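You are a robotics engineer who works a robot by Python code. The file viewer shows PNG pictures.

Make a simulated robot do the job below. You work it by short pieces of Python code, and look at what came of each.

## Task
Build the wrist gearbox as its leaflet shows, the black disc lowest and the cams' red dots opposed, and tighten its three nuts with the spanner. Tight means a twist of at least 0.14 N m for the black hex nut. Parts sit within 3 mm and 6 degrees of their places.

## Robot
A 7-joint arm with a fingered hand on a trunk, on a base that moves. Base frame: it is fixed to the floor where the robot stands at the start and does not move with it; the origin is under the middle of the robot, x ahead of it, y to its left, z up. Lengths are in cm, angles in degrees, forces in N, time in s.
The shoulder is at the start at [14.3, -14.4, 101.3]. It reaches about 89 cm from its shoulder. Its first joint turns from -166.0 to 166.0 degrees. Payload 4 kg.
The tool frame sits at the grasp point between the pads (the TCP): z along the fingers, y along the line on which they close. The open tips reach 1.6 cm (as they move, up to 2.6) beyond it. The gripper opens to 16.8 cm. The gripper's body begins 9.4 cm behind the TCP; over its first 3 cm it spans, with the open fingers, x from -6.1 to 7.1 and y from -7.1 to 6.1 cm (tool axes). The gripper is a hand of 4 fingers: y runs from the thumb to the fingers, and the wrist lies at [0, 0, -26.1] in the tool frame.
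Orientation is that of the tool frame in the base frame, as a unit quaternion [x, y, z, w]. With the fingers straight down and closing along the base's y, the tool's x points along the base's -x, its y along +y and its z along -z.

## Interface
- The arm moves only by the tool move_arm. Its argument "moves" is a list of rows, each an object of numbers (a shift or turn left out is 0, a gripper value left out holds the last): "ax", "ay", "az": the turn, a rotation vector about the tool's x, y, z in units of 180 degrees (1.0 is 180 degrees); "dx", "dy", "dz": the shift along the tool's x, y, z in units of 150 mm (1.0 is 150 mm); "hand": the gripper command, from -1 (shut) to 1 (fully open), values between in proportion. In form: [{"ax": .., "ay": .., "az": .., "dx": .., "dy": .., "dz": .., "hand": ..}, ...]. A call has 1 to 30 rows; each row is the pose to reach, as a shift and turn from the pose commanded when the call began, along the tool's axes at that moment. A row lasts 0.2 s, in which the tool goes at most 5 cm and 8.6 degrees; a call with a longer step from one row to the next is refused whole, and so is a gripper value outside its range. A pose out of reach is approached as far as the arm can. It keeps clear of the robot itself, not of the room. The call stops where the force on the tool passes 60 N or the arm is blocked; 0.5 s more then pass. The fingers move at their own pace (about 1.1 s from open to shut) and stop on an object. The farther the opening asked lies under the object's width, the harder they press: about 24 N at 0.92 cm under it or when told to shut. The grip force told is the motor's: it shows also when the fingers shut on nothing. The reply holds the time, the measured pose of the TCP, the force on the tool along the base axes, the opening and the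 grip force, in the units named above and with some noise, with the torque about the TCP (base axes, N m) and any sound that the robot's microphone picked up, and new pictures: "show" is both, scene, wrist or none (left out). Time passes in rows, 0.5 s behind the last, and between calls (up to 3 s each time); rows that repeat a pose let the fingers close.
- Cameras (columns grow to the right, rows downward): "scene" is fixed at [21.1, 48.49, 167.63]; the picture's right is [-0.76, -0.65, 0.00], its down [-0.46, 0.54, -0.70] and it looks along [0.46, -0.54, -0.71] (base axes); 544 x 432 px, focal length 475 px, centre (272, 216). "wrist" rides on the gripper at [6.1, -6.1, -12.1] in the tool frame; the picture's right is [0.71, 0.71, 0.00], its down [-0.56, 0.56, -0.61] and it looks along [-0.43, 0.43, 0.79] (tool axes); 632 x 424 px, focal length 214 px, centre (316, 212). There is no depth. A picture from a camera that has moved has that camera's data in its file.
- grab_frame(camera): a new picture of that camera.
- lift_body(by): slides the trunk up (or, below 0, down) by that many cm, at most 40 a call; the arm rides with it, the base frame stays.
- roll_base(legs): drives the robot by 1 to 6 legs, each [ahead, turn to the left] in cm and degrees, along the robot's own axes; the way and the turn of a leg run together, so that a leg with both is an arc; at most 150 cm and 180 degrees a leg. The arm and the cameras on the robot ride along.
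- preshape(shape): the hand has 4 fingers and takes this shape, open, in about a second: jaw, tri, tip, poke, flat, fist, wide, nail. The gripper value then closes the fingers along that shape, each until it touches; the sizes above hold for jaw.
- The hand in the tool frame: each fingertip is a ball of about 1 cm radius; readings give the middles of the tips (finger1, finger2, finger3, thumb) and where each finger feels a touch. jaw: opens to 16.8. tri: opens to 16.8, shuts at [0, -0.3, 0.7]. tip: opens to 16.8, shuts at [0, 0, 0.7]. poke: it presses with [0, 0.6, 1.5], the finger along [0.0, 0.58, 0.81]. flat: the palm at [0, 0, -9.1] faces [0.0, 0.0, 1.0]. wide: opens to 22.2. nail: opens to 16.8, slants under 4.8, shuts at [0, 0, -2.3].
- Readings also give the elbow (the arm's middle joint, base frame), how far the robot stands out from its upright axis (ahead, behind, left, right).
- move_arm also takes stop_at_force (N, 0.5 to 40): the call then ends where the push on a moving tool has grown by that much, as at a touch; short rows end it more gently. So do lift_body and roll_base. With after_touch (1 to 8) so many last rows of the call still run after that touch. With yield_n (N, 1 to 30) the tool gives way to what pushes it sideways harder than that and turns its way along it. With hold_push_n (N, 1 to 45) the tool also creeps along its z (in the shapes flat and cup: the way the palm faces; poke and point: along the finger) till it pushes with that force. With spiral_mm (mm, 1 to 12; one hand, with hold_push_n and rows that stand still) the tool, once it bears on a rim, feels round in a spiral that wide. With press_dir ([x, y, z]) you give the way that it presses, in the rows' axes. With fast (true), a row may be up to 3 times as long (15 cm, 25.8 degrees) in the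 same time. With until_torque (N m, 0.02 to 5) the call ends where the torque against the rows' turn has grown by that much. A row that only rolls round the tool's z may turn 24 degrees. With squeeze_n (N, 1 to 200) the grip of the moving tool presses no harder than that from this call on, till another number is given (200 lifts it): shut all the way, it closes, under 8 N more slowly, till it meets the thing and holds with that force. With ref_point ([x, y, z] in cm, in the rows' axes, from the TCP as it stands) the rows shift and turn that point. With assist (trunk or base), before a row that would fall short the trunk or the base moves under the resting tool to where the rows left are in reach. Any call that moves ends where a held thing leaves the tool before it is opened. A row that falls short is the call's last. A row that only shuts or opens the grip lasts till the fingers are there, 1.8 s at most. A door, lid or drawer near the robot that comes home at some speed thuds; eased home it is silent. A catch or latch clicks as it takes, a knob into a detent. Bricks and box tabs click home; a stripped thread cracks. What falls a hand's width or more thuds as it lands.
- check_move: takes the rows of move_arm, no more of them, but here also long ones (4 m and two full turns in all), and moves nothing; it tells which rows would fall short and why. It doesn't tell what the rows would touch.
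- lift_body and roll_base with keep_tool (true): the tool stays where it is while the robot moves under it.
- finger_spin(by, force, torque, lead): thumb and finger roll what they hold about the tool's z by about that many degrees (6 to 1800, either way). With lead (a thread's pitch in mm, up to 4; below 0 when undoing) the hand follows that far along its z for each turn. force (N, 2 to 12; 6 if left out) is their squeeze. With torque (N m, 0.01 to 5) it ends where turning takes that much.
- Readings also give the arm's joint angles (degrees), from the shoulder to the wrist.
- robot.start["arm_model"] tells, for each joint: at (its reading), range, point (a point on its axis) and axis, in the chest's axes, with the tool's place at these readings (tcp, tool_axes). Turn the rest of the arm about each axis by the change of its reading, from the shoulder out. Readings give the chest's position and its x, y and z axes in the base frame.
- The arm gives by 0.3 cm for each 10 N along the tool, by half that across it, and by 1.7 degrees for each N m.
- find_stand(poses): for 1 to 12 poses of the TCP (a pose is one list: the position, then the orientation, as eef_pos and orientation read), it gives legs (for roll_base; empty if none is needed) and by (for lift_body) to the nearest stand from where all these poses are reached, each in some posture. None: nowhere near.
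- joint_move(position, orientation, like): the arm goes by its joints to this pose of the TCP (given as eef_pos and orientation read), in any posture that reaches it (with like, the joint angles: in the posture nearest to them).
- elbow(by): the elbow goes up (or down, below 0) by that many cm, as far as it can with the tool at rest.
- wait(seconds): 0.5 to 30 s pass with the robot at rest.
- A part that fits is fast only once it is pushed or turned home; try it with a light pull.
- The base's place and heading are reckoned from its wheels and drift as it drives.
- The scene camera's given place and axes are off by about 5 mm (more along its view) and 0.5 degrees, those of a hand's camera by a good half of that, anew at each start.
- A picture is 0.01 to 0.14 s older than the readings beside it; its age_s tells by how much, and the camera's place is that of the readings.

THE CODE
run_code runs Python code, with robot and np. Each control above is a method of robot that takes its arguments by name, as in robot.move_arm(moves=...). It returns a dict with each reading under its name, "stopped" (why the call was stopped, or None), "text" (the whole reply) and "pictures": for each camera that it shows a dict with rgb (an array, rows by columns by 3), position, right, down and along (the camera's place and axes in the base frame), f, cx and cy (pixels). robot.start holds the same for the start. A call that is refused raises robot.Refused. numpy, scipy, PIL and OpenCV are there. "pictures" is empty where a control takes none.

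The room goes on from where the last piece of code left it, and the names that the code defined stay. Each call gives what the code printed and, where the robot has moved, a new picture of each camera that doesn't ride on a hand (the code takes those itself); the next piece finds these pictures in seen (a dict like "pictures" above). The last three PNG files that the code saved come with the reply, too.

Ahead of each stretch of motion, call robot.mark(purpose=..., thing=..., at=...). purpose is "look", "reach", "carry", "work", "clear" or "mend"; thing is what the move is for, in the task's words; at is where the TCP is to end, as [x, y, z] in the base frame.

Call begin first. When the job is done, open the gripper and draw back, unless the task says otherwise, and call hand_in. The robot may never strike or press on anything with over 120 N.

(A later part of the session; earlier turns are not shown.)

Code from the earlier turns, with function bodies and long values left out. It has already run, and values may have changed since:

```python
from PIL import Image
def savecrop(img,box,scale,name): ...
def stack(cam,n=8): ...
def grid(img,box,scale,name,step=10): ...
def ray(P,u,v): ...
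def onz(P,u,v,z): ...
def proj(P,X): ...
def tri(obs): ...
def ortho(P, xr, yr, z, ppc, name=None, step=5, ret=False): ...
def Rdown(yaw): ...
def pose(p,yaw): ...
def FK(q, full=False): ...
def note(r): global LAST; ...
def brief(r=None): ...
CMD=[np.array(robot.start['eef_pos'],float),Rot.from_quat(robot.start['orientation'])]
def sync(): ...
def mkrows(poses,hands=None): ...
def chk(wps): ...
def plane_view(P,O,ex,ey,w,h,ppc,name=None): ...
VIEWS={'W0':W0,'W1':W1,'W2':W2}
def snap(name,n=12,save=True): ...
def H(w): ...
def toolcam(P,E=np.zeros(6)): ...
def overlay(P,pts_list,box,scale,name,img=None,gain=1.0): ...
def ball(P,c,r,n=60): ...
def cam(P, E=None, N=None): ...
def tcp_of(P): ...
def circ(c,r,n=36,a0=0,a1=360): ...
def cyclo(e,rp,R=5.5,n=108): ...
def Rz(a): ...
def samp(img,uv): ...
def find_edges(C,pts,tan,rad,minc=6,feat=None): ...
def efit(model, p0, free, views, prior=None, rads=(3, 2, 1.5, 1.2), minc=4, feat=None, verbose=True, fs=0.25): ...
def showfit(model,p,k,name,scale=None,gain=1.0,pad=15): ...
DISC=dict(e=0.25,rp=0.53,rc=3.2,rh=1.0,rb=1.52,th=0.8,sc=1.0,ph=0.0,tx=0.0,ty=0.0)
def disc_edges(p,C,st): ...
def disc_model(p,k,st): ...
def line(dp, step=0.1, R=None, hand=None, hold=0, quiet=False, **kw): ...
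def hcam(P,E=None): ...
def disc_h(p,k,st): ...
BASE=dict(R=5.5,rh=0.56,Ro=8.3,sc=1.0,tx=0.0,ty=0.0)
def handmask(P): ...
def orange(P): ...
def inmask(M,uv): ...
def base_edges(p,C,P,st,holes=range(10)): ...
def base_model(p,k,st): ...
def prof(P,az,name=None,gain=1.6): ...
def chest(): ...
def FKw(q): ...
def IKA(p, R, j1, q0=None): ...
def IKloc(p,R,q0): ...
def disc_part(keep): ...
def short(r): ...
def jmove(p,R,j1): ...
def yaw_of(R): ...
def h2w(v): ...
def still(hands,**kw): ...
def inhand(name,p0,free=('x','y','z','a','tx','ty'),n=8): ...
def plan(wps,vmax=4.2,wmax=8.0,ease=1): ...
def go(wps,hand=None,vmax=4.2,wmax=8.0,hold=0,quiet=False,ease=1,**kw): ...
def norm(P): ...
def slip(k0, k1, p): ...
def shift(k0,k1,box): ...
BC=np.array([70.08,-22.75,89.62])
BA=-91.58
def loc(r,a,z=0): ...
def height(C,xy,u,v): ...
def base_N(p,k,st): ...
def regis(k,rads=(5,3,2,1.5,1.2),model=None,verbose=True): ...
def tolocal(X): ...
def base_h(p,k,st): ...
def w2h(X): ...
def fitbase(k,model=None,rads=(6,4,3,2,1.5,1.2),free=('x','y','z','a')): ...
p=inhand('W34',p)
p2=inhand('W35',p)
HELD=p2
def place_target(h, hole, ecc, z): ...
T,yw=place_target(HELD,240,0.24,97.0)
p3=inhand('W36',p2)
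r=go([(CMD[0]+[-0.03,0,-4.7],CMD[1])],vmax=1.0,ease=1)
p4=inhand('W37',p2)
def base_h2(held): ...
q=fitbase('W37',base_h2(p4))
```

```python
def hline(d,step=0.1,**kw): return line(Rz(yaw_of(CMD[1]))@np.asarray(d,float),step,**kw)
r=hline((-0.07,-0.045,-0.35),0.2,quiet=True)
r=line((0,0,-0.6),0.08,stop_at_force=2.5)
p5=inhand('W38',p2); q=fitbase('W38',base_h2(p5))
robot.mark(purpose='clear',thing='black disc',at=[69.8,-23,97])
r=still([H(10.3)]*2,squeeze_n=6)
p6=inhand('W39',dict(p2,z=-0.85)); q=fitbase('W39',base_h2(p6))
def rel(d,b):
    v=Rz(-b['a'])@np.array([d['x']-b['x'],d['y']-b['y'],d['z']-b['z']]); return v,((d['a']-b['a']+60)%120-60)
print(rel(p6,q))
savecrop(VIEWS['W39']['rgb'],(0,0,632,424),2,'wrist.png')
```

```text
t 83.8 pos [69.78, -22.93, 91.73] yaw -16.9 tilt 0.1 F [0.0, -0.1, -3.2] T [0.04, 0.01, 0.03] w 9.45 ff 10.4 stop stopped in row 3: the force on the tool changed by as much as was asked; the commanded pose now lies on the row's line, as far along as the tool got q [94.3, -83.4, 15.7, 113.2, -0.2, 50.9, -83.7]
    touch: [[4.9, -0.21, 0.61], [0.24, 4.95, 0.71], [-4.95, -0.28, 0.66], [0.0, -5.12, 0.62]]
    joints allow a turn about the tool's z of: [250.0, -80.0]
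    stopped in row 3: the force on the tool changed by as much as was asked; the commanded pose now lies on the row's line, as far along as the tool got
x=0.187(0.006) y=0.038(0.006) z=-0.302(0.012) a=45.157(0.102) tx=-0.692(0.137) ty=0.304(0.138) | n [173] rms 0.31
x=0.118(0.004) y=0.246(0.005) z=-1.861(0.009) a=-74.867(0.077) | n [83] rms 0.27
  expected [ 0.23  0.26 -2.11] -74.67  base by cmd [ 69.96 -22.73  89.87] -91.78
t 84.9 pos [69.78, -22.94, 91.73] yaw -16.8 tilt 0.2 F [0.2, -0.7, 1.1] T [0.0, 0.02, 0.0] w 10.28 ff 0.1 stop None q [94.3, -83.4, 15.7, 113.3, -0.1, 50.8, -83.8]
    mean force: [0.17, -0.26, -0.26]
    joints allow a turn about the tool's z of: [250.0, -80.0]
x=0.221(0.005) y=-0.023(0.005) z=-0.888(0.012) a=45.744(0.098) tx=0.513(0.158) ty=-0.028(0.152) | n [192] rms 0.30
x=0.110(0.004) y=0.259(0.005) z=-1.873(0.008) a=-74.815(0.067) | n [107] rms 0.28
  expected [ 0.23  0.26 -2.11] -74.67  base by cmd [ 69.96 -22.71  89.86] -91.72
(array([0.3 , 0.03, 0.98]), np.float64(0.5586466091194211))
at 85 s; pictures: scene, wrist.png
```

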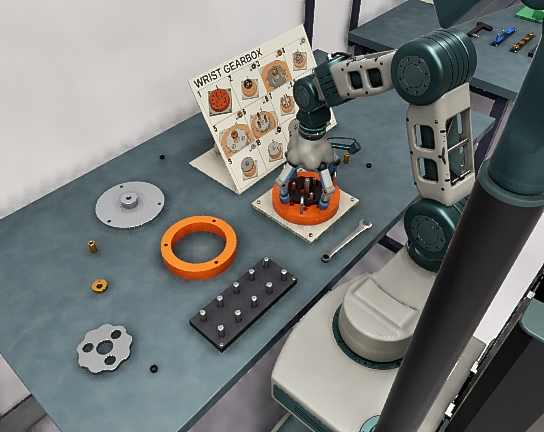

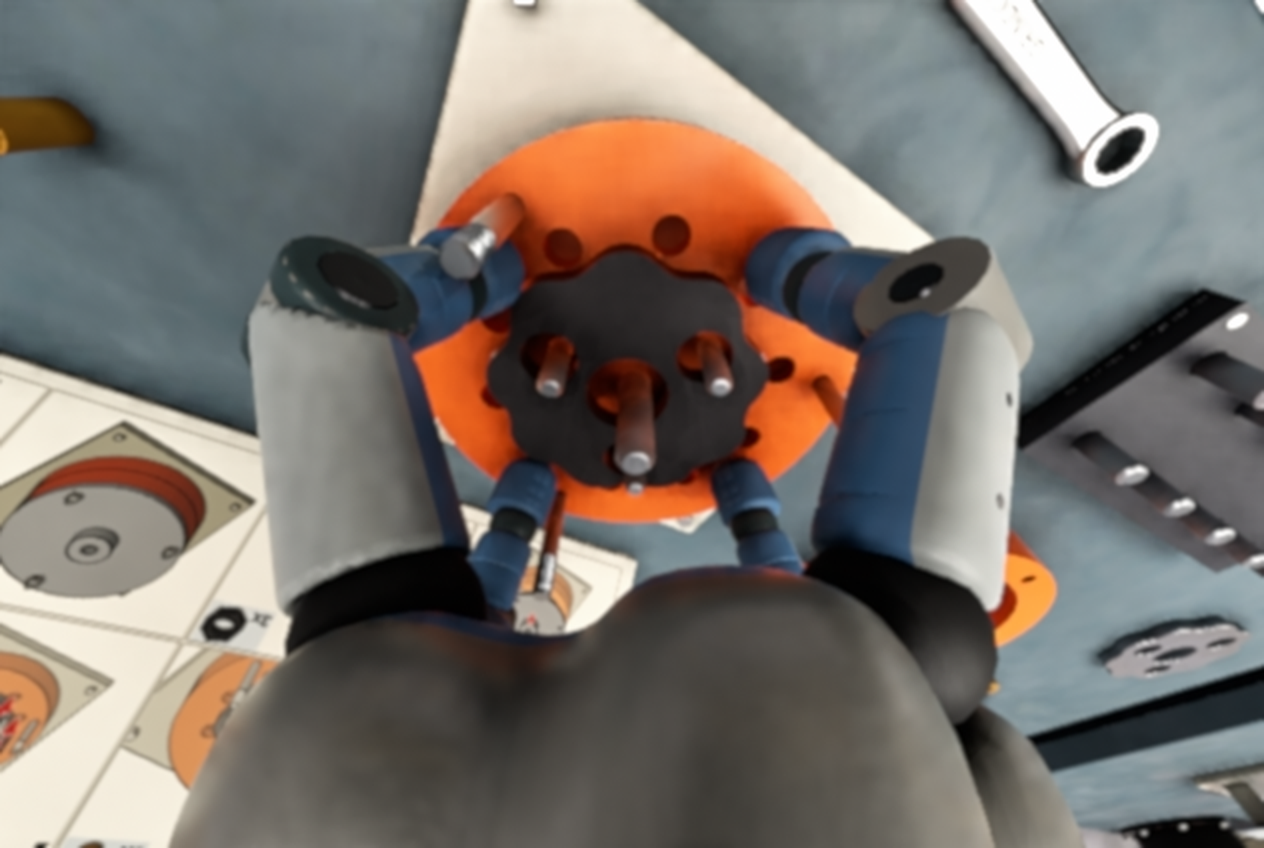

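```python
VIEWS['W39']=dict(stack('wrist',32),rd=VIEWS['W39']['rd'],cmd=VIEWS['W39']['cmd'])
P=VIEWS['W39']
g=np.asarray(P['rgb']); gi=255*(np.clip(g,0,255)/255)**0.55
C=hcam(P)
def discpts(p,dz):
    o,ot,on=cyclo(p['e'],p['rp']); parts=[o,circ((0,0,0),p['rb'],36)[0]]+[circ(Rz(120*i)@np.array([p['rc'],0,0]),p['rh'],24)[0] for i in range(3)]
    return np.vstack(parts)*p['sc']@Rz(p['a']).T+[p['x'],p['y'],p['z']+dz]
overlay(P,[],(235,110,395,255),8,'a.png',img=gi)
overlay(P,[proj(C,discpts(p6,0)),proj(C,discpts(p6,-0.8))],(235,110,395,255),8,'b.png',img=gi);
```

```text
at 85 s; pictures: a.png, b.png
```

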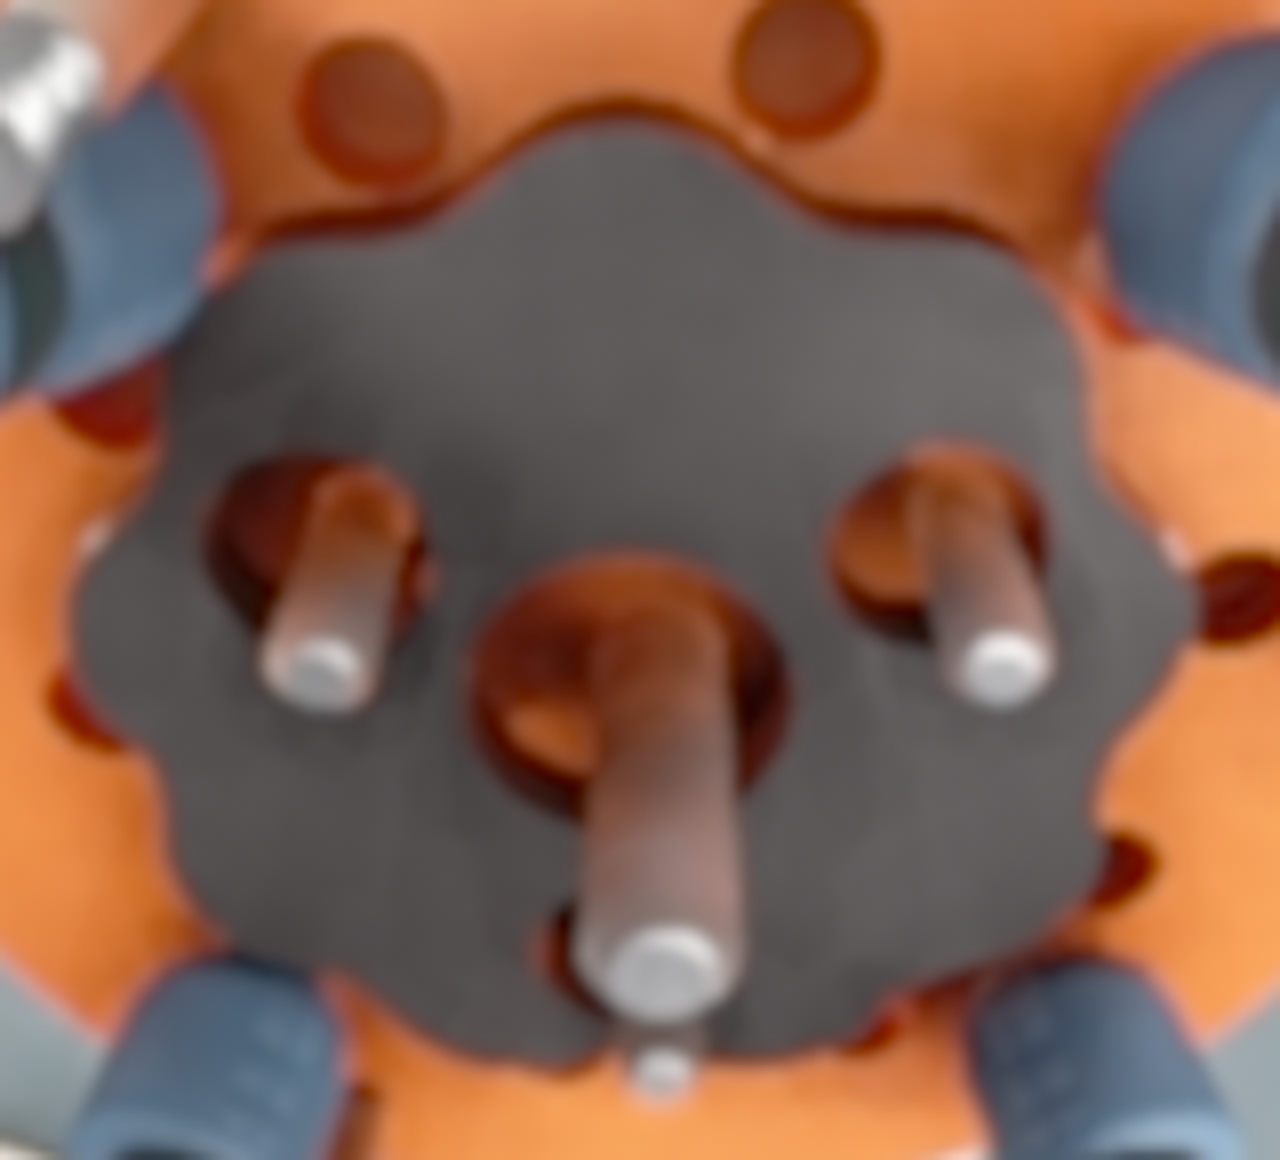

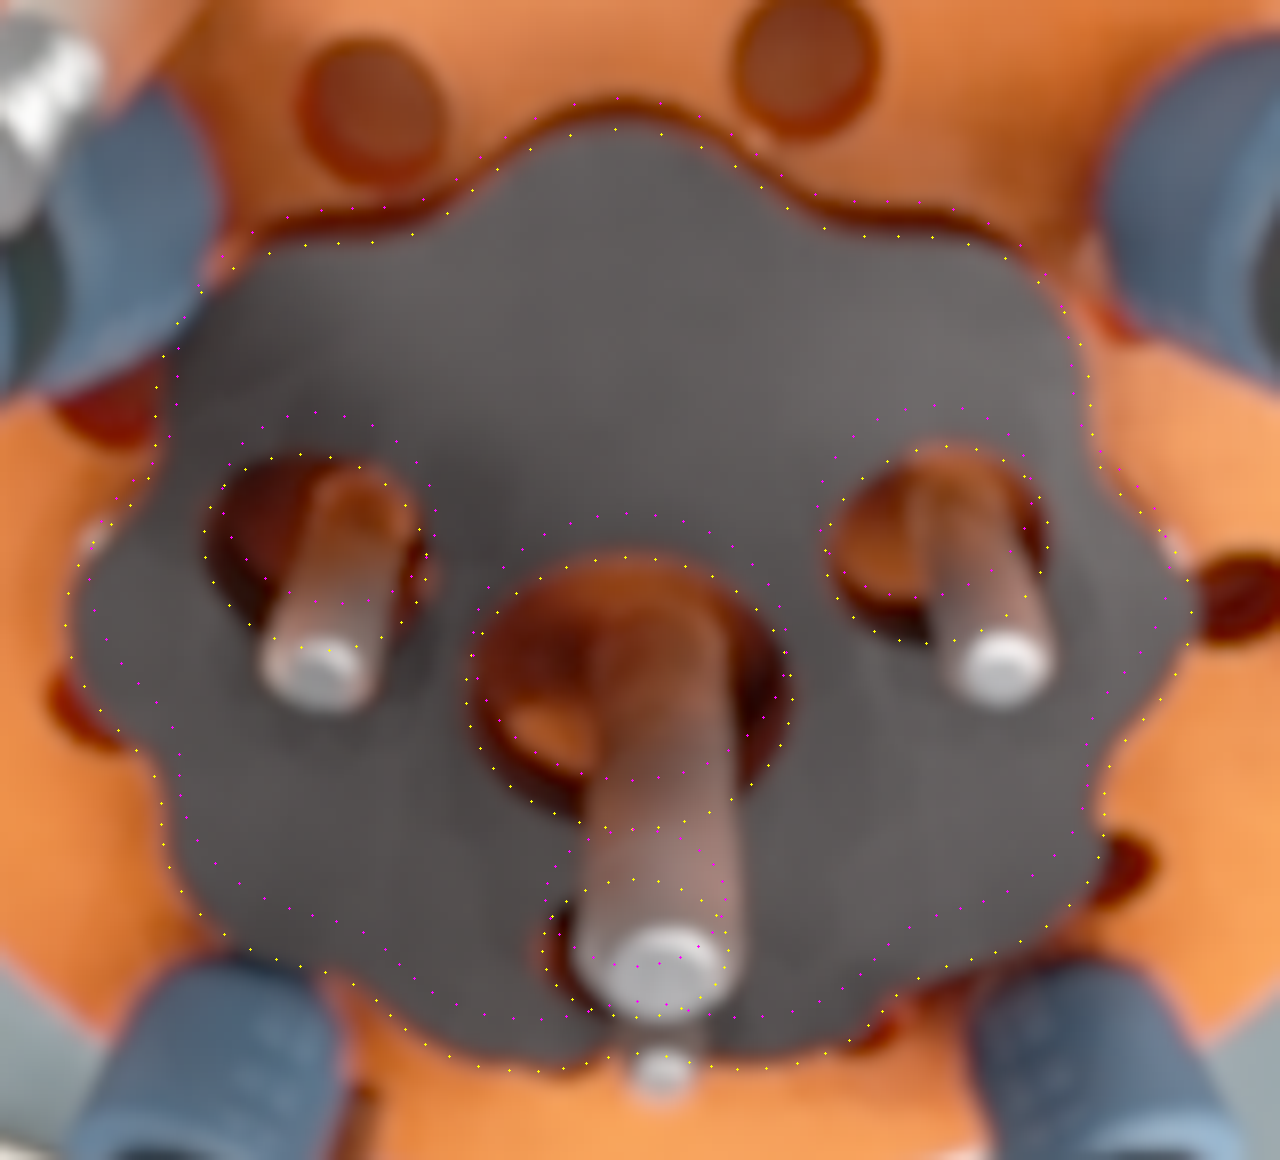

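```python
def fit_on_base(k,q,d0,dz,model=disc_h,verbose=True):
    d=efit(model,dict(d0,z=q['z']+dz),['x','y','a','sc'],[k],minc=2,rads=(4,3,2,1.5,1.2),verbose=verbose)
    v,a=rel(d,q); print('  disc on housing: offset',v[:2].round(3).tolist(),'turn %.2f'%a); return d,v,a
d,v,a=fit_on_base('W39',q,dict(p6,tx=0,ty=0),0.85)
robot.mark(purpose='work',thing='black disc',at=[69.7,-22.95,91.7])
r=line((0,0,-0.08),0.1,hand=-1,hold=5,squeeze_n=5)
snap('W40',save=False); q=fitbase('W40',base_h2(d)); d,v,a=fit_on_base('W40',q,d,0.85)
dv=Rz(q['a'])@np.array([0.245-v[0],-v[1],0]); print('move',dv)
r=hline(dv,0.06,R=Rdown(yaw_of(CMD[1])-a))
snap('W41',save=False); q=fitbase('W41',base_h2(d)); d,v,a=fit_on_base('W41',q,d,0.85)
```

```text
x=0.283(0.004) y=0.038(0.004) a=45.665(0.091) sc=0.972(0.001) | n [186] rms 0.30
  disc on housing: offset [0.259, 0.109] turn 0.48
t 86.5 pos [69.73, -22.84, 91.76] yaw -16.8 tilt 0.2 F [-0.3, -0.4, 2.1] T [0.06, 0.08, 0.04] w 9.14 ff 4.5 stop None q [94.2, -83.5, 15.7, 113.4, -0.1, 50.8, -83.7]
    mean force: [0.17, 0.73, 2.9]
    touch: [[4.97, -0.18, 0.88], [0.15, 4.74, 0.87], [-5.07, -0.31, 0.68], [0.08, -5.22, 0.7]]
    joints allow a turn about the tool's z of: [250.0, -80.0]
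W40 cam in tool [  6.17  -6.08 -11.99] by cmd [  6.25  -6.03 -12.09] tips [[5.32, 0.08, 0.65], [-0.05, 5.22, 0.54], [-5.43, 0.05, 0.53], [0.05, -5.68, 0.59]]
x=0.147(0.004) y=0.175(0.004) z=-1.870(0.008) a=-74.792(0.068) | n [105] rms 0.27
  expected [ 0.23  0.26 -2.03] -74.67  base by cmd [ 69.97 -22.81  89.78] -91.7
x=0.326(0.004) y=-0.039(0.004) a=45.856(0.099) sc=0.974(0.001) | n [176] rms 0.31
  disc on housing: offset [0.254, 0.116] turn 0.65
move [-0.11 -0.02  0.  ]
t 87.4 pos [69.71, -22.96, 92.07] yaw -17.4 tilt 0.4 F [0.3, 3.2, 13.0] T [-0.18, 0.06, 0.05] w 8.43 ff 4.6 stop None q [94.0, -83.5, 15.3, 113.3, 0.5, 51.3, -83.3]
    touch: [[4.65, -0.08, 0.98], [0.13, 4.62, 1.02], [-5.02, -0.37, 1.1], [0.03, -5.3, 1.15]]
    joints allow a turn about the tool's z of: [250.0, -80.0]
W41 cam in tool [  6.04  -6.03 -11.88] by cmd [  6.02  -6.02 -12.3 ] tips [[4.83, 0.0, 0.53], [-0.04, 4.8, 0.54], [-5.04, 0.02, 0.66], [0.0, -5.32, 0.7]]
x=0.126(0.004) y=0.214(0.005) z=-2.149(0.008) a=-74.315(0.076) | n [94] rms 0.27
  expected [ 0.35  0.29 -2.03] -74.02  base by cmd [ 69.85 -22.75  89.5 ] -91.87
x=0.287(0.004) y=-0.035(0.004) a=45.950(0.101) sc=0.970(0.001) | n [168] rms 0.32
  disc on housing: offset [0.284, 0.088] turn 0.27
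at 87 s; pictures: scene
```

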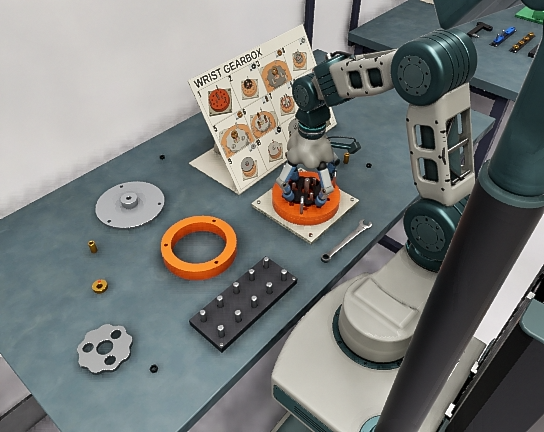

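```python
r=still([H(10.2)]*2,squeeze_n=6); print(r['fingertips'])
snap('W42',n=24,save=False); q=fitbase('W42',base_h2(d)); d,v,a=fit_on_base('W42',q,d,0.85)
print(d['x'],d['y'],d['a'])
```

```text
t 89.1 pos [69.74, -23.0, 91.88] yaw -17.4 tilt 0.4 F [0.2, 0.3, -0.6] T [0.03, -0.02, -0.01] w 10.35 ff 0.1 stop None q [93.9, -83.5, 15.2, 113.3, 0.6, 51.3, -83.3]
    mean force: [0.06, 0.59, 4.65]
    joints allow a turn about the tool's z of: [250.0, -80.0]
[[6.13, -0.02, 0.72], [-0.03, 6.06, 0.76], [-6.12, 0.07, 0.67], [0.04, -6.06, 0.69]]
W42 cam in tool [  6.11  -6.02 -12.11] by cmd [  6.05  -6.03 -12.34] tips [[6.13, -0.02, 0.72], [-0.03, 6.06, 0.76], [-6.12, 0.07, 0.67], [0.04, -6.06, 0.69]]
x=0.095(0.004) y=0.295(0.005) z=-2.179(0.008) a=-74.333(0.062) | n [107] rms 0.29
  expected [ 0.35  0.29 -2.03] -74.02  base by cmd [ 69.84 -22.67  89.47] -91.89
x=0.285(0.004) y=0.041(0.004) a=46.010(0.095) sc=0.972(0.001) | n [188] rms 0.31
  disc on housing: offset [0.296, 0.114] turn 0.34
0.2848527158492212 0.04127153789974791 46.00966894610898
at 89 s; pictures: scene
```

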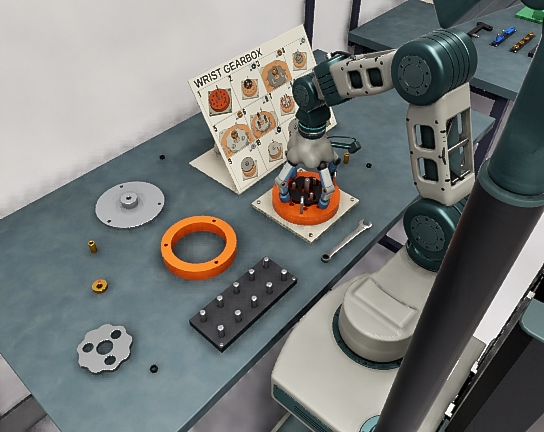

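```python
r=hline((-0.1,0,-0.36),0.2)
snap('W43',n=16,save=False); q=fitbase('W43',base_h2(d)); d,v,a=fit_on_base('W43',q,d,0.85)
r=hline((-(0.25+0.12)+(d['x']-0.285),0.0,-1.80-q['z']+0 if False else 0),0.07)
snap('W44',n=16,save=False); q=fitbase('W44',base_h2(d)); d,v,a=fit_on_base('W44',q,d,0.85)
```

```text
t 89.9 pos [69.66, -22.92, 91.7] yaw -17.4 tilt 0.2 F [1.6, -1.8, 12.1] T [0.13, 0.2, -0.03] w 10.3 ff 0.0 stop None q [94.0, -83.4, 15.5, 113.7, 0.3, 50.6, -83.2]
    touch: [[6.5, 0.1, 1.7], [0.13, 6.64, 1.75], [-6.65, 0.01, 1.67], [0.05, -6.15, 1.42]]
    joints allow a turn about the tool's z of: [250.0, -80.0]
W43 cam in tool [  6.18  -5.88 -11.97] by cmd [  6.09  -5.88 -12.38] tips [[5.97, 0.01, 0.51], [0.0, 6.12, 0.59], [-6.12, 0.07, 0.67], [0.04, -6.06, 0.69]]
x=0.237(0.004) y=0.262(0.005) z=-1.847(0.008) a=-74.283(0.056) | n [110] rms 0.27
  expected [ 0.45  0.29 -1.67] -74.02  base by cmd [ 69.87 -22.71  89.44] -91.84
x=0.431(0.004) y=0.019(0.004) a=46.282(0.093) sc=0.973(0.001) | n [182] rms 0.31
  disc on housing: offset [0.286, 0.121] turn 0.56
t 91.2 pos [69.44, -22.94, 91.67] yaw -17.2 tilt 0.1 F [2.3, -0.3, 12.6] T [0.2, 0.17, 0.05] w 10.18 ff 0.0 stop None q [94.2, -83.4, 15.3, 114.0, 0.0, 50.7, -83.3]
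    touch: [[6.33, 0.14, 1.67], [-0.12, 6.54, 1.69], [-6.08, -0.22, 1.33], [-0.03, -6.47, 1.71]]
    joints allow a turn about the tool's z of: [250.0, -80.0]
W44 cam in tool [  6.01  -5.99 -12.05] by cmd [  5.89  -6.11 -12.42] tips [[6.01, 0.02, 0.74], [-0.01, 6.0, 0.65], [-6.12, 0.07, 0.67], [0.01, -5.96, 0.75]]
x=0.417(0.005) y=0.250(0.005) z=-1.865(0.009) a=-74.376(0.067) | n [98] rms 0.28
  expected [ 0.67  0.29 -1.67] -74.02  base by cmd [ 69.83 -22.71  89.43] -91.93
x=0.679(0.004) y=0.098(0.004) a=46.200(0.091) sc=0.973(0.001) | n [193] rms 0.32
  disc on housing: offset [0.216, 0.212] turn 0.58
at 91 s; pictures: scene
```

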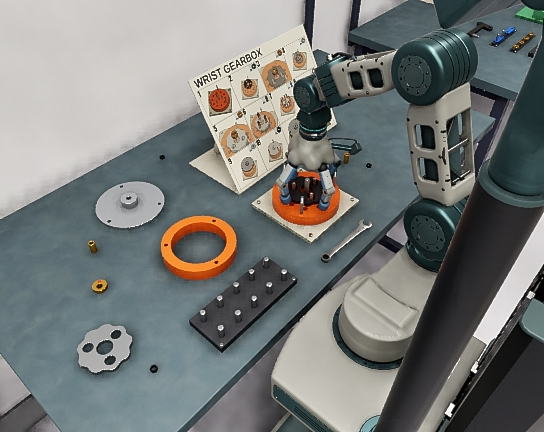

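```python
def look_disc(nm,d,dz=0.85):
    snap(nm,n=16,save=False); b=w2h(BC)
    global q
    q=efit(base_h2(d),dict(q),['x','y','z','a'],[nm],rads=(6,4,3,2,1.5,1.2))
    d,v,a=fit_on_base(nm,q,d,dz); return d,v,a
r=hline((0.0,-0.1,0.45),0.25,hand=H(10.7),hold=1)
d,v,a=look_disc('W45',d)
r=hline((-0.45,-0.3,0),0.12)
d,v,a=look_disc('W46',dict(d,x=d['x']+0.3,y=d['y']+0.25))
```

```text
t 92.3 pos [69.38, -22.9, 91.76] yaw -17.2 tilt 0.1 F [3.4, -0.5, -0.1] T [0.04, 0.1, 0.19] w 10.87 ff 5.7 stop None q [94.2, -83.5, 15.0, 114.3, 0.0, 50.5, -83.3]
    touch: [-, -, -, [0.88, -6.88, -1.72]]
    joints allow a turn about the tool's z of: [250.0, -80.0]
W45 cam in tool [  6.17  -5.91 -11.94] by cmd [  6.12  -5.92 -11.95] tips [[6.33, 0.08, 0.73], [0.04, 6.32, 0.53], [-6.36, 0.03, 0.64], [-0.02, -6.45, 0.7]]
x=0.508(0.005) y=0.252(0.005) z=-1.864(0.009) a=-74.313(0.062) | n [106] rms 0.28
x=0.762(0.004) y=0.109(0.004) a=46.169(0.085) sc=0.973(0.001) | n [195] rms 0.31
  disc on housing: offset [0.206, 0.205] turn 0.48
t 93.6 pos [69.42, -23.02, 91.93] yaw -16.7 tilt 0.9 F [0.8, 0.3, 0.8] T [-0.03, 0.02, 0.04] w 10.75 ff 0.1 stop stopped in row 5: the held thing left the tool; the commanded pose is now the measured one q [94.6, -83.7, 14.3, 114.8, -0.1, 49.9, -84.0]
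    touch: [-, -, [-5.76, -0.3, 0.96], -]
    joints allow a turn about the tool's z of: [250.0, -80.0]
    stopped in row 5: the held thing left the tool; the commanded pose is now the measured one
W46 cam in tool [  6.18  -6.03 -11.86] by cmd [  6.18  -6.03 -11.86] tips [[6.3, 0.02, 0.71], [-0.01, 6.35, 0.77], [-6.43, -0.03, 0.67], [0.02, -6.33, 0.69]]
x=0.473(0.004) y=0.329(0.005) z=-2.054(0.009) a=-75.041(0.063) | n [107] rms 0.30
x=1.028(0.004) y=0.185(0.004) a=45.147(0.093) sc=0.970(0.001) | n [185] rms 0.31
  disc on housing: offset [0.282, 0.499] turn 0.19
at 94 s; pictures: scene
```

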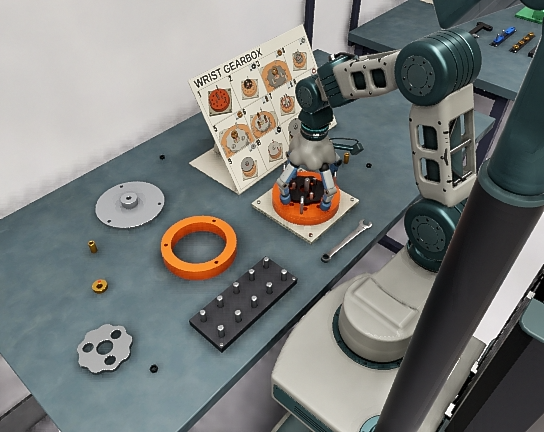

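```python
sync(); robot.mark(purpose='mend',thing='black disc',at=[69.85,-23.0,91.7])
yw=yaw_of(CMD[1])
r=hline((0.6,0.05,0.1),0.3,R=Rdown(yw),hand=H(10.8))
d,v,a=look_disc('W47',dict(d,x=d['x']-0.6,y=d['y']-0.05))
```

```text
t 94.4 pos [69.92, -23.14, 92.01] yaw -16.7 tilt 0.2 F [0.3, -0.2, 1.0] T [0.03, -0.01, 0.02] w 10.76 ff 0.1 stop None q [93.5, -82.6, 15.1, 113.4, 0.0, 51.3, -84.0]
    joints allow a turn about the tool's z of: [260.0, -80.0]
W47 cam in tool [  6.21  -5.87 -12.01] by cmd [  6.34  -5.89 -11.96] tips [[6.3, 0.02, 0.71], [-0.01, 6.35, 0.77], [-6.31, 0.05, 0.72], [0.02, -6.33, 0.69]]
x=0.003(0.004) y=0.272(0.005) z=-2.171(0.008) a=-74.744(0.068) | n [120] rms 0.29
x=0.559(0.004) y=0.120(0.004) a=45.180(0.088) sc=0.970(0.001) | n [180] rms 0.29
  disc on housing: offset [0.293, 0.497] turn -0.08
at 94 s; pictures: scene
```

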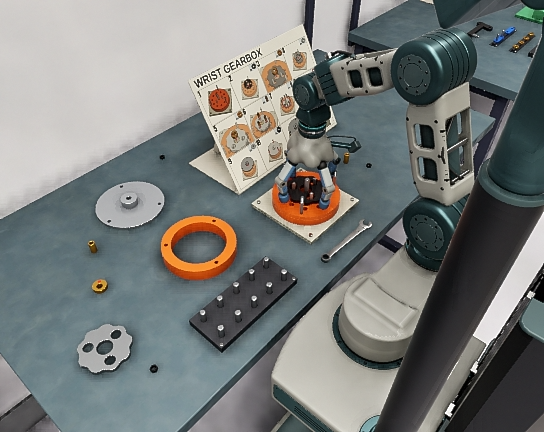

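```python
r=hline((0.28,0.0,-0.22),0.2,quiet=True)
r=still([None]*2+[-1]*7,hold_push_n=5,squeeze_n=5); print(r['fingertips'])
d,v,a=look_disc('W48',dict(d,x=d['x']-0.28))
```

```text
t 97.4 pos [70.22, -23.22, 91.77] yaw -16.7 tilt 0.2 F [-0.7, 0.2, 4.8] T [0.02, 0.07, -0.01] w 9.48 ff 5.1 stop None q [93.0, -82.0, 16.0, 112.9, 0.1, 50.9, -84.2]
    mean force: [0.14, -0.38, 4.23]
    touch: [[5.34, -0.23, 0.92], [0.31, 5.34, 1.01], [-5.18, -0.38, 0.78], [0.07, -5.47, 1.02]]
    joints allow a turn about the tool's z of: [260.0, -80.0]
[[5.7, 0.0, 0.62], [0.05, 5.58, 0.59], [-5.55, -0.01, 0.62], [0.02, -5.77, 0.73]]
W48 cam in tool [  6.03  -6.02 -11.95] by cmd [  6.13  -6.04 -11.88] tips [[5.7, 0.0, 0.62], [0.05, 5.58, 0.59], [-5.55, -0.01, 0.62], [0.02, -5.77, 0.73]]
x=-0.385(0.003) y=0.330(0.004) z=-1.867(0.008) a=-74.967(0.061) | n [115] rms 0.27
x=0.187(0.004) y=0.199(0.004) a=45.156(0.090) sc=0.973(0.001) | n [170] rms 0.30
  disc on housing: offset [0.274, 0.519] turn 0.12
at 97 s; pictures: scene
```

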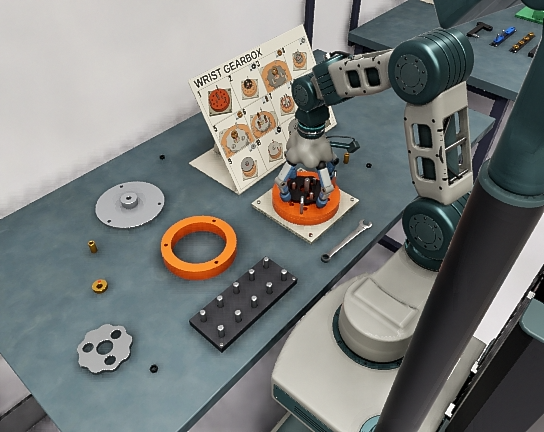

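```python
dv=Rz(yaw_of(CMD[1]))@Rz(q['a'])@np.array([0.245-v[0],-v[1],0]); p0=CMD[0].copy(); R=CMD[1]
poses=[(p0+[0,0,0.2],R),(p0+[0,0,0.35]+dv*0.25,R),(p0+[0,0,0.35]+dv*0.7,R),(p0+[0,0,0.3]+dv,R),(p0+[0,0,0.08]+dv,R)]
r=note(robot.move_arm(moves=mkrows(poses))); CMD[0]=poses[-1][0]; brief()
q=dict(q,x=q['x']+0.5,y=q['y']+0.1)
d,v,a=look_disc('W49',d)
```

```text
t 98.6 pos [70.12, -23.12, 92.11] yaw -16.7 tilt 0.3 F [1.3, -1.2, 5.8] T [-0.02, 0.03, -0.01] w 7.87 ff 4.8 stop stopped in row 4: the force on the tool passed its limit at 87 N (the readings are from after the stop); the commanded pose is now the measured one q [93.0, -82.1, 15.1, 113.0, 0.1, 51.6, -84.1]
    touch: [[4.7, -0.19, 1.46], [0.44, 4.88, 1.47], [-5.2, -0.44, 1.55], [0.07, -5.11, 1.52]]
    joints allow a turn about the tool's z of: [260.0, -80.0]
    stops so far: 1, the hardest at 87 N
    stopped in row 4: the force on the tool passed its limit at 87 N (the readings are from after the stop); the commanded pose is now the measured one
W49 cam in tool [  6.19  -5.91 -12.12] by cmd [  5.94  -5.76 -12.3 ] tips [[4.55, -0.01, 0.58], [-0.02, 4.61, 0.6], [-4.81, -0.02, 0.63], [-0.03, -4.89, 0.6]]
x=-0.242(0.004) y=0.270(0.004) z=-2.384(0.008) a=-74.833(0.076) | n [101] rms 0.26
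x=0.278(0.004) y=0.100(0.004) a=45.452(0.097) sc=0.970(0.001) | n [165] rms 0.31
  disc on housing: offset [0.301, 0.458] turn 0.28
at 99 s; hardest force stop 87 N; pictures: scene
```

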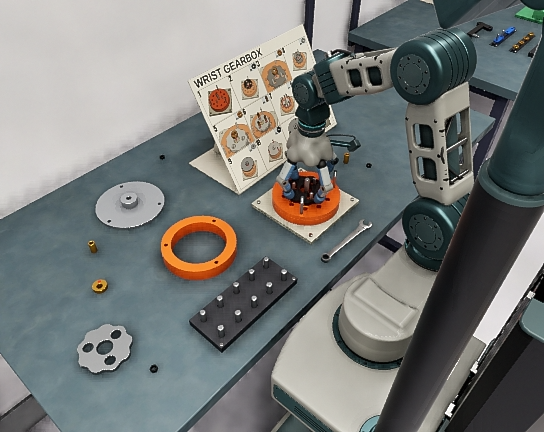

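```python
sync()
r=still([H(8.25)]*3,hold_push_n=8,squeeze_n=5); print(r['fingertips']); 
d,v,a=look_disc('W50',d)
def drag(dv,push=8,n=None,turn=0.0):
    n=n or max(2,int(np.ceil(np.linalg.norm(dv)/0.1)))
    rows=[dict(dx=float(-dv[0]*(i+1)/n/15),dy=float(dv[1]*(i+1)/n/15),az=float(-turn*(i+1)/n/180)) for i in range(n)]
    r=note(robot.move_arm(moves=rows,hold_push_n=push)); brief(); sync(); return r
dv=Rz(q['a'])@np.array([0.245-v[0],-v[1],0]); print('move',dv)
r=drag(dv*0.8)
d,v,a=look_disc('W51',d)
```

```text
t 99.7 pos [70.16, -23.07, 92.14] yaw -16.7 tilt 0.3 F [0.0, 1.5, 5.2] T [-0.06, 0.08, -0.05] w 8.39 ff 0.1 stop None q [92.9, -82.1, 15.1, 112.9, 0.2, 51.8, -84.0]
    mean force: [0.46, 0.34, 5.83]
    touch: [[4.74, -0.09, 1.2], [0.21, 4.73, 1.29], [-4.95, -0.22, 1.23], [-0.02, -4.99, 1.27]]
    joints allow a turn about the tool's z of: [260.0, -80.0]
    stops so far: 1, the hardest at 87 N
[[5.3, 0.02, 0.7], [0.02, 5.2, 0.68], [-5.22, 0.01, 0.56], [0.04, -4.97, 0.64]]
W50 cam in tool [  6.29  -5.95 -12.1 ] by cmd [  6.25  -5.86 -12.15] tips [[5.3, 0.02, 0.7], [0.02, 5.2, 0.68], [-5.22, 0.01, 0.56], [0.04, -4.97, 0.64]]
x=-0.260(0.004) y=0.227(0.004) z=-2.412(0.008) a=-74.722(0.077) | n [109] rms 0.29
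x=0.262(0.004) y=0.053(0.004) a=45.424(0.098) sc=0.970(0.001) | n [169] rms 0.30
  disc on housing: offset [0.305, 0.458] turn 0.15
move [-0.46 -0.06  0.  ]
t 101.0 pos [70.01, -23.0, 92.34] yaw -16.7 tilt 0.6 F [4.1, 0.4, 8.4] T [-0.06, -0.02, -0.01] w 8.17 ff 0.9 stop None q [93.2, -82.5, 14.6, 113.6, 0.2, 51.2, -84.0]
    touch: [[4.7, -0.11, 1.22], [0.08, 4.81, 1.31], [-4.9, -0.3, 1.48], [0.03, -4.89, 1.21]]
    joints allow a turn about the tool's z of: [260.0, -80.0]
    stops so far: 1, the hardest at 87 N
W51 cam in tool [  6.22  -6.04 -11.98] by cmd [  6.22  -6.04 -11.98] tips [[5.18, -0.02, 0.72], [0.01, 5.01, 0.63], [-5.06, 0.0, 0.73], [-0.02, -4.9, 0.63]]
x=-0.124(0.004) y=0.226(0.004) z=-2.441(0.008) a=-74.963(0.069) | n [110] rms 0.27
x=0.414(0.004) y=0.053(0.004) a=45.131(0.097) sc=0.970(0.001) | n [159] rms 0.30
  disc on housing: offset [0.306, 0.475] turn 0.09
at 101 s; pictures: scene
```

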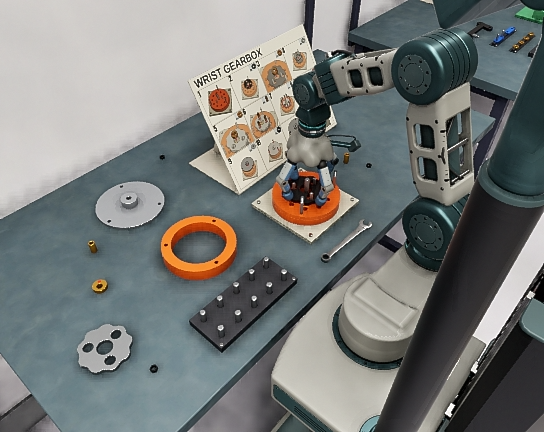

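```python
r=drag(np.array([-0.3,-0.04,0]),push=6)
d,v,a=look_disc('W52',d)
```

```text
t 102.3 pos [69.42, -22.96, 92.38] yaw -16.6 tilt 0.8 F [2.1, -0.6, 10.2] T [-0.08, -0.15, 0.12] w 7.88 ff 1.2 stop None q [93.7, -82.8, 13.8, 114.4, 0.1, 51.0, -84.2]
    touch: [[4.61, 0.05, 1.3], [0.13, 4.77, 1.55], [-5.13, -0.26, 1.58], [0.03, -4.84, 1.5]]
    joints allow a turn about the tool's z of: [260.0, -80.0]
    stops so far: 1, the hardest at 87 N
W52 cam in tool [  6.03  -6.06 -12.01] by cmd [  6.03  -6.06 -12.01] tips [[4.82, 0.0, 0.7], [-0.01, 4.75, 0.57], [-5.17, 0.02, 0.57], [-0.03, -4.7, 0.53]]
x=0.283(0.004) y=0.370(0.004) z=-2.598(0.008) a=-75.033(0.074) | n [95] rms 0.25
x=0.630(0.004) y=0.170(0.004) a=44.159(0.111) sc=0.970(0.001) | n [164] rms 0.32
  disc on housing: offset [0.283, 0.284] turn -0.81
at 102 s; pictures: scene
```

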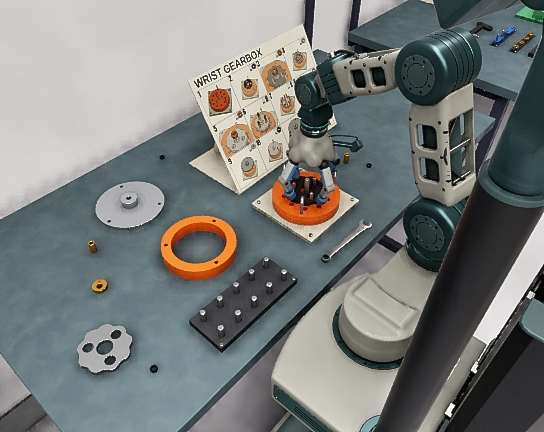

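```python
def hub(k,uv,xl=1.1):
    Q=toolcam(VIEWS[k]); o,dd=ray(Q,*uv); X=o+dd*(xl-o[0])/dd[0]; return X
def dark_centre(k,uv,r=14):
    g=np.asarray(VIEWS[k]['rgb']).mean(2); u,v=map(int,uv); sub=g[v-r:v+r+1,u-r-6:u+r+7]
    m=sub<(sub[r,r+6]*0.55+np.percentile(sub,75)*0.45)
    from scipy.ndimage import label
    L,n=label(m); m=L==L[r,r+6]; yy,xx=np.nonzero(m); return xx.mean()+u-r-6,yy.mean()+v-r,m.sum()
for k,uv,tip in (('W2',(455,141),9.3),('W3',(464,139),7.04),('W9',(465,139),6.85),('W30',(461,138),6.4),('W32',(451,144),5.65),('W8',(446,145),5.2),('W29',(407,162),2.4),('W25',(381,177),1.2)):
    u,v,n=dark_centre(k,uv); Q=toolcam(VIEWS[k]); o,dd=ray(Q,u,v); X=o+dd*(-1.1-o[1])/dd[1]
    print(k,round(u,1),round(v,1),n,'knuckle',X,'tip',tip,'slant %.0f'%np.degrees(np.arctan2(X[0]-tip,0.68-X[2])),'len %.2f'%np.hypot(X[0]-tip,0.68-X[2]))
```

```text
W2 453.9 142.2 338 knuckle [ 7.54 -1.1  -5.15] tip 9.3 slant -17 len 6.09
W3 463.1 138.7 334 knuckle [ 7.77 -1.1  -5.28] tip 7.04 slant 7 len 6.00
W9 463.3 139.0 363 knuckle [ 7.76 -1.1  -5.3 ] tip 6.85 slant 9 len 6.05
W30 459.8 140.1 352 knuckle [ 7.68 -1.1  -5.24] tip 6.4 slant 12 len 6.06
W32 450.3 143.2 339 knuckle [ 7.46 -1.1  -5.08] tip 5.65 slant 17 len 6.03
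W8 444.3 145.0 282 knuckle [ 7.31 -1.1  -4.95] tip 5.2 slant 21 len 6.02
W29 405.7 162.9 219 knuckle [ 6.03 -1.1  -4.42] tip 2.4 slant 35 len 6.26
W25 380.8 177.5 141 knuckle [ 4.95 -1.1  -4.19] tip 1.2 slant 38 len 6.15
at 102 s; pictures: none, as the robot has not moved
```

```python
def dirl(a): return Rz(BA+a)@np.array([1.,0,0])
sync()
bw=h2w([q['x'],q['y'],q['z']]); print('housing by the tool',bw)
BCc=np.array([69.9,-22.75,89.83])    # housing centre in commanded coordinates, from the last looks
dc=BCc+Rz(BA)@np.array([0.283,0.284,0])
yw=BA+55
T1=dc+dirl(55)*(5.1+0.95+0.6-9.3)+dirl(145)*0.77
go([(CMD[0]+[0.35,-0.1,0.8],Rdown(-16.7)),((69.9,-23.0,97.0),Rdown(-16.7))],vmax=2.5,quiet=True)
go([((T1[0],T1[1],97.0),Rdown(yw))],hand=1.0,hold=1,squeeze_n=5,quiet=True)
go([((T1[0],T1[1],91.95),Rdown(yw))],vmax=2.0)
def guess(v,a=0):
    b=w2h(BCc); ba=BA-0.2-yaw_of(CMD[1]); c=b+Rz(ba)@np.array([v[0],v[1],0])
    return dict(BASE,x=b[0],y=b[1],z=b[2],a=ba),dict(DISC,x=c[0],y=c[1],z=b[2]+0.85,a=ba+a,sc=0.972)
q,d=guess(v,a); d,v,a=look_disc('W53',d)
print('housing by cmd',h2w([q['x'],q['y'],q['z']]))
savecrop(VIEWS['W53']['rgb'],(0,0,632,424),2,'wrist.png')
```

```text
housing by the tool [ 69.8  -22.69  89.78]
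t 105.8 pos [68.71, -20.98, 91.63] yaw -36.7 tilt 0.6 F [-0.5, -0.7, 0.1] T [-0.04, -0.08, 0.04] w 16.71 ff 0.1 stop None q [90.4, -82.4, 11.7, 119.2, -0.1, 49.6, -61.0]
    touch: [-, -, [-9.29, -0.07, 1.42], -]
    joints allow a turn about the tool's z of: [230.0, -110.0]
    stops so far: 1, the hardest at 87 N
Traceback (most recent call last):
  File "code63", line 15, in <module>
    q,d=guess(v,a); d,v,a=look_disc('W53',d)
        ~~~~~^^^^^
  File "code63", line 13, in guess
    b=w2h(BCc); ba=BA-0.2-yaw_of(CMD[1]); c=b+Rz(ba)@np.array([v[0],v[1],0])
                                                               ~^^^
IndexError: invalid index to scalar variable.
at 106 s; pictures: scene
```

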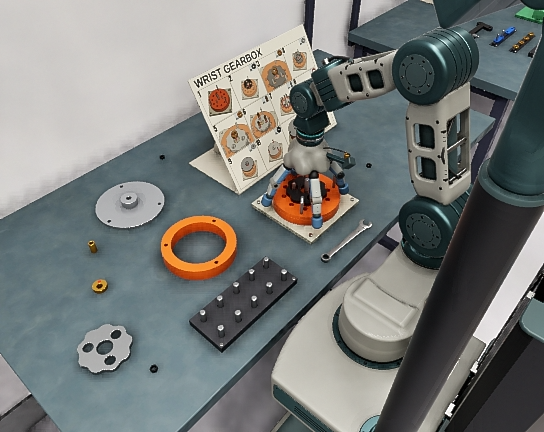

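```python
sync()
q,d=guess([0.283,0.284],-0.8); d,v,a=look_disc('W53',d)
print('housing by tool',h2w([q['x'],q['y'],q['z']]), 'disc in hand',d['x'],d['y'])
qq=efit(base_h2(d),q,['x','y','z','a','tx','ty'],['W53'],rads=(2,1.5,1.2))
savecrop(VIEWS['W53']['rgb'],(0,0,632,424),2,'wrist.png')
```

```text
W53 cam in tool [  6.29  -6.07 -11.97] by cmd [  6.29  -6.07 -11.97] tips [[9.46, -0.01, 0.66], [-0.06, 9.39, 0.7], [-9.28, -0.07, 0.69], [0.06, -9.24, 0.62]]
x=2.241(0.005) y=-0.714(0.006) z=-1.758(0.010) a=-54.849(0.059) | n [105] rms 0.27
x=2.643(0.004) y=-0.764(0.004) a=-55.800(0.093) sc=0.979(0.001) | n [190] rms 0.32
  disc on housing: offset [0.272, 0.299] turn -0.95
housing by tool [ 70.08 -22.89  89.87] disc in hand 2.642683837143999 -0.7640450812194283
x=2.232(0.004) y=-0.706(0.006) z=-1.712(0.011) a=-55.097(0.060) tx=-0.166(0.099) ty=-1.168(0.090) | n [122] rms 0.24
at 106 s; pictures: wrist.png
```

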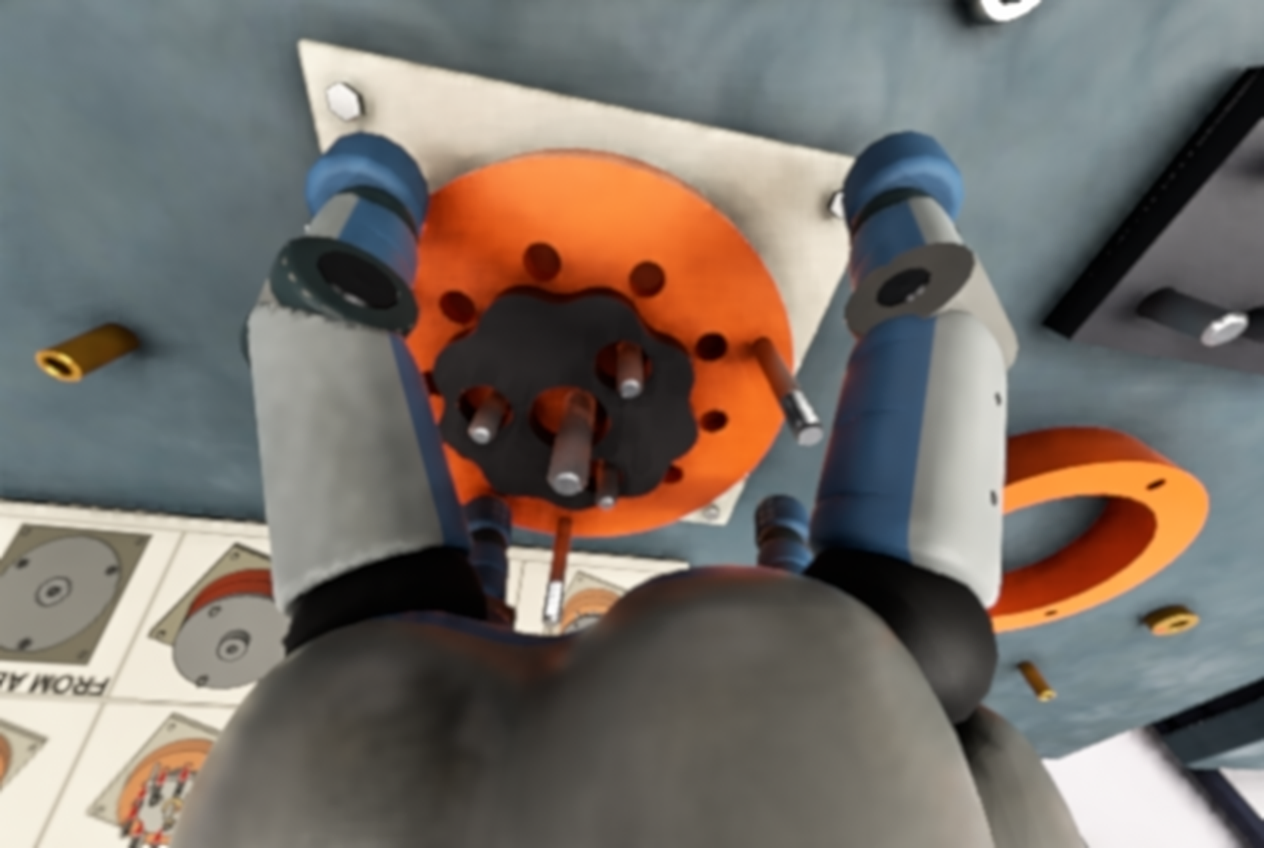

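```python
r=hline((-0.7,0,0.12),0.15,R=Rdown(yaw_of(CMD[1])))
q=dict(q,x=q['x']+0.7); d,v,a=look_disc('W54',dict(d,x=d['x']+0.65))
print('disc in hand',d['x'],d['y'])
```

```text
t 107.1 pos [68.05, -20.62, 91.83] yaw -36.7 tilt 0.3 F [0.0, -0.2, -0.9] T [0.03, -0.01, -0.01] w 16.71 ff 0.1 stop None q [90.8, -83.9, 10.0, 121.1, 0.5, 49.0, -60.4]
    joints allow a turn about the tool's z of: [230.0, -110.0]
    stops so far: 1, the hardest at 87 N
W54 cam in tool [  6.33  -6.   -11.97] by cmd [  6.4   -6.04 -12.07] tips [[9.46, -0.01, 0.66], [-0.06, 9.39, 0.7], [-9.39, -0.03, 0.67], [0.06, -9.24, 0.62]]
x=2.978(0.005) y=-0.647(0.007) z=-1.891(0.011) a=-55.015(0.060) | n [118] rms 0.28
x=3.351(0.004) y=-0.729(0.004) a=-56.182(0.098) sc=0.970(0.001) | n [182] rms 0.29
  disc on housing: offset [0.281, 0.259] turn -1.17
disc in hand 3.3511844683318484 -0.7285210623315007
at 107 s; pictures: scene
```

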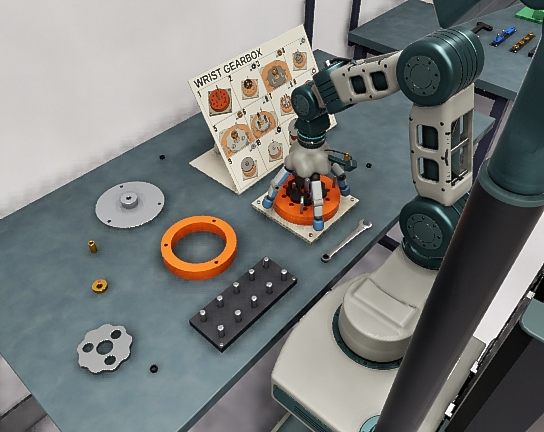

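```python
r=hline((-0.3,0.05,0),0.1)
q=dict(q,x=q['x']+0.3); d,v,a=look_disc('W55',dict(d,x=d['x']+0.1))
print('disc in hand',d['x'],d['y'])
```

```text
t 108.2 pos [67.72, -20.24, 91.59] yaw -36.7 tilt 0.3 F [0.3, -0.7, -0.3] T [0.0, 0.01, 0.05] w 16.71 ff 0.1 stop None q [90.9, -84.3, 9.6, 121.6, 0.5, 48.8, -60.1]
    touch: [-, -, [-8.61, -0.22, 0.76], -]
    joints allow a turn about the tool's z of: [230.0, -110.0]
    stops so far: 1, the hardest at 87 N
W55 cam in tool [  6.12  -6.01 -12.03] by cmd [  6.38  -5.99 -11.89] tips [[9.46, -0.01, 0.66], [-0.06, 9.39, 0.7], [-9.39, -0.03, 0.67], [0.06, -9.24, 0.62]]
x=3.254(0.005) y=-0.692(0.007) z=-1.864(0.011) a=-55.026(0.063) | n [116] rms 0.28
x=3.625(0.004) y=-0.771(0.004) a=-56.075(0.101) sc=0.969(0.001) | n [171] rms 0.29
  disc on housing: offset [0.277, 0.259] turn -1.05
disc in hand 3.6245981598739943 -0.7710304005979014
at 108 s; pictures: scene
```

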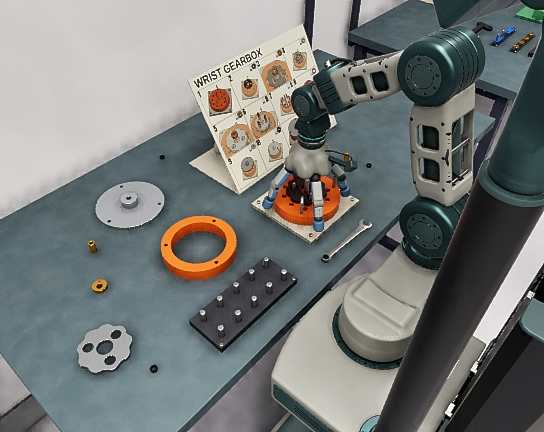

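```python
r=hline((-0.28,0.0,0),0.1)
q=dict(q,x=q['x']+0.25); d,v,a=look_disc('W56',dict(d,x=d['x']+0.05))
print('disc in hand',d['x'],d['y'],'left to go, hand axes',Rz(q['a'])@np.array([0.245-v[0],-v[1],0]))
```

```text
t 109.2 pos [67.57, -20.13, 91.87] yaw -36.7 tilt 0.3 F [0.0, -0.7, 0.1] T [-0.01, -0.02, 0.07] w 16.72 ff 0.0 stop None q [90.9, -84.7, 9.1, 122.1, 0.5, 48.8, -59.8]
    touch: [-, -, [-8.88, -0.29, 0.81], -]
    joints allow a turn about the tool's z of: [230.0, -110.0]
    stops so far: 1, the hardest at 87 N
W56 cam in tool [  6.25  -6.04 -11.87] by cmd [  6.41  -6.03 -12.01] tips [[9.46, -0.01, 0.66], [-0.06, 9.39, 0.7], [-9.39, -0.03, 0.67], [0.06, -9.24, 0.62]]
x=3.549(0.005) y=-0.759(0.007) z=-1.938(0.012) a=-55.172(0.064) | n [113] rms 0.27
x=3.915(0.004) y=-0.835(0.004) a=-56.067(0.106) sc=0.969(0.001) | n [163] rms 0.29
  disc on housing: offset [0.272, 0.257] turn -0.89
disc in hand 3.9149193665609148 -0.835252230387157 left to go, hand axes [-0.23 -0.12  0.  ]
at 109 s; pictures: scene
```

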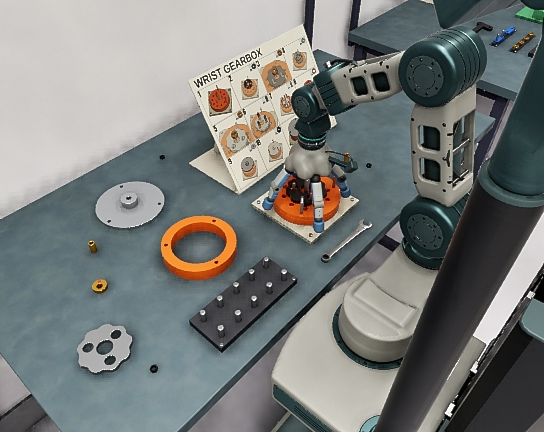

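```python
ims=[overlay(VIEWS[k],[],(205,215,285,300),7,None,img=255*(np.clip(VIEWS[k]['rgb'],0,255)/255)**0.6) for k in('W54','W55','W56')]
Image.fromarray(np.hstack(ims)).save('a.png')
S4=stack('scene',12); grid(S4['rgb'],(255,140,365,240),10,'b.png')
```

```text
at 109 s; pictures: a.png, b.png
```

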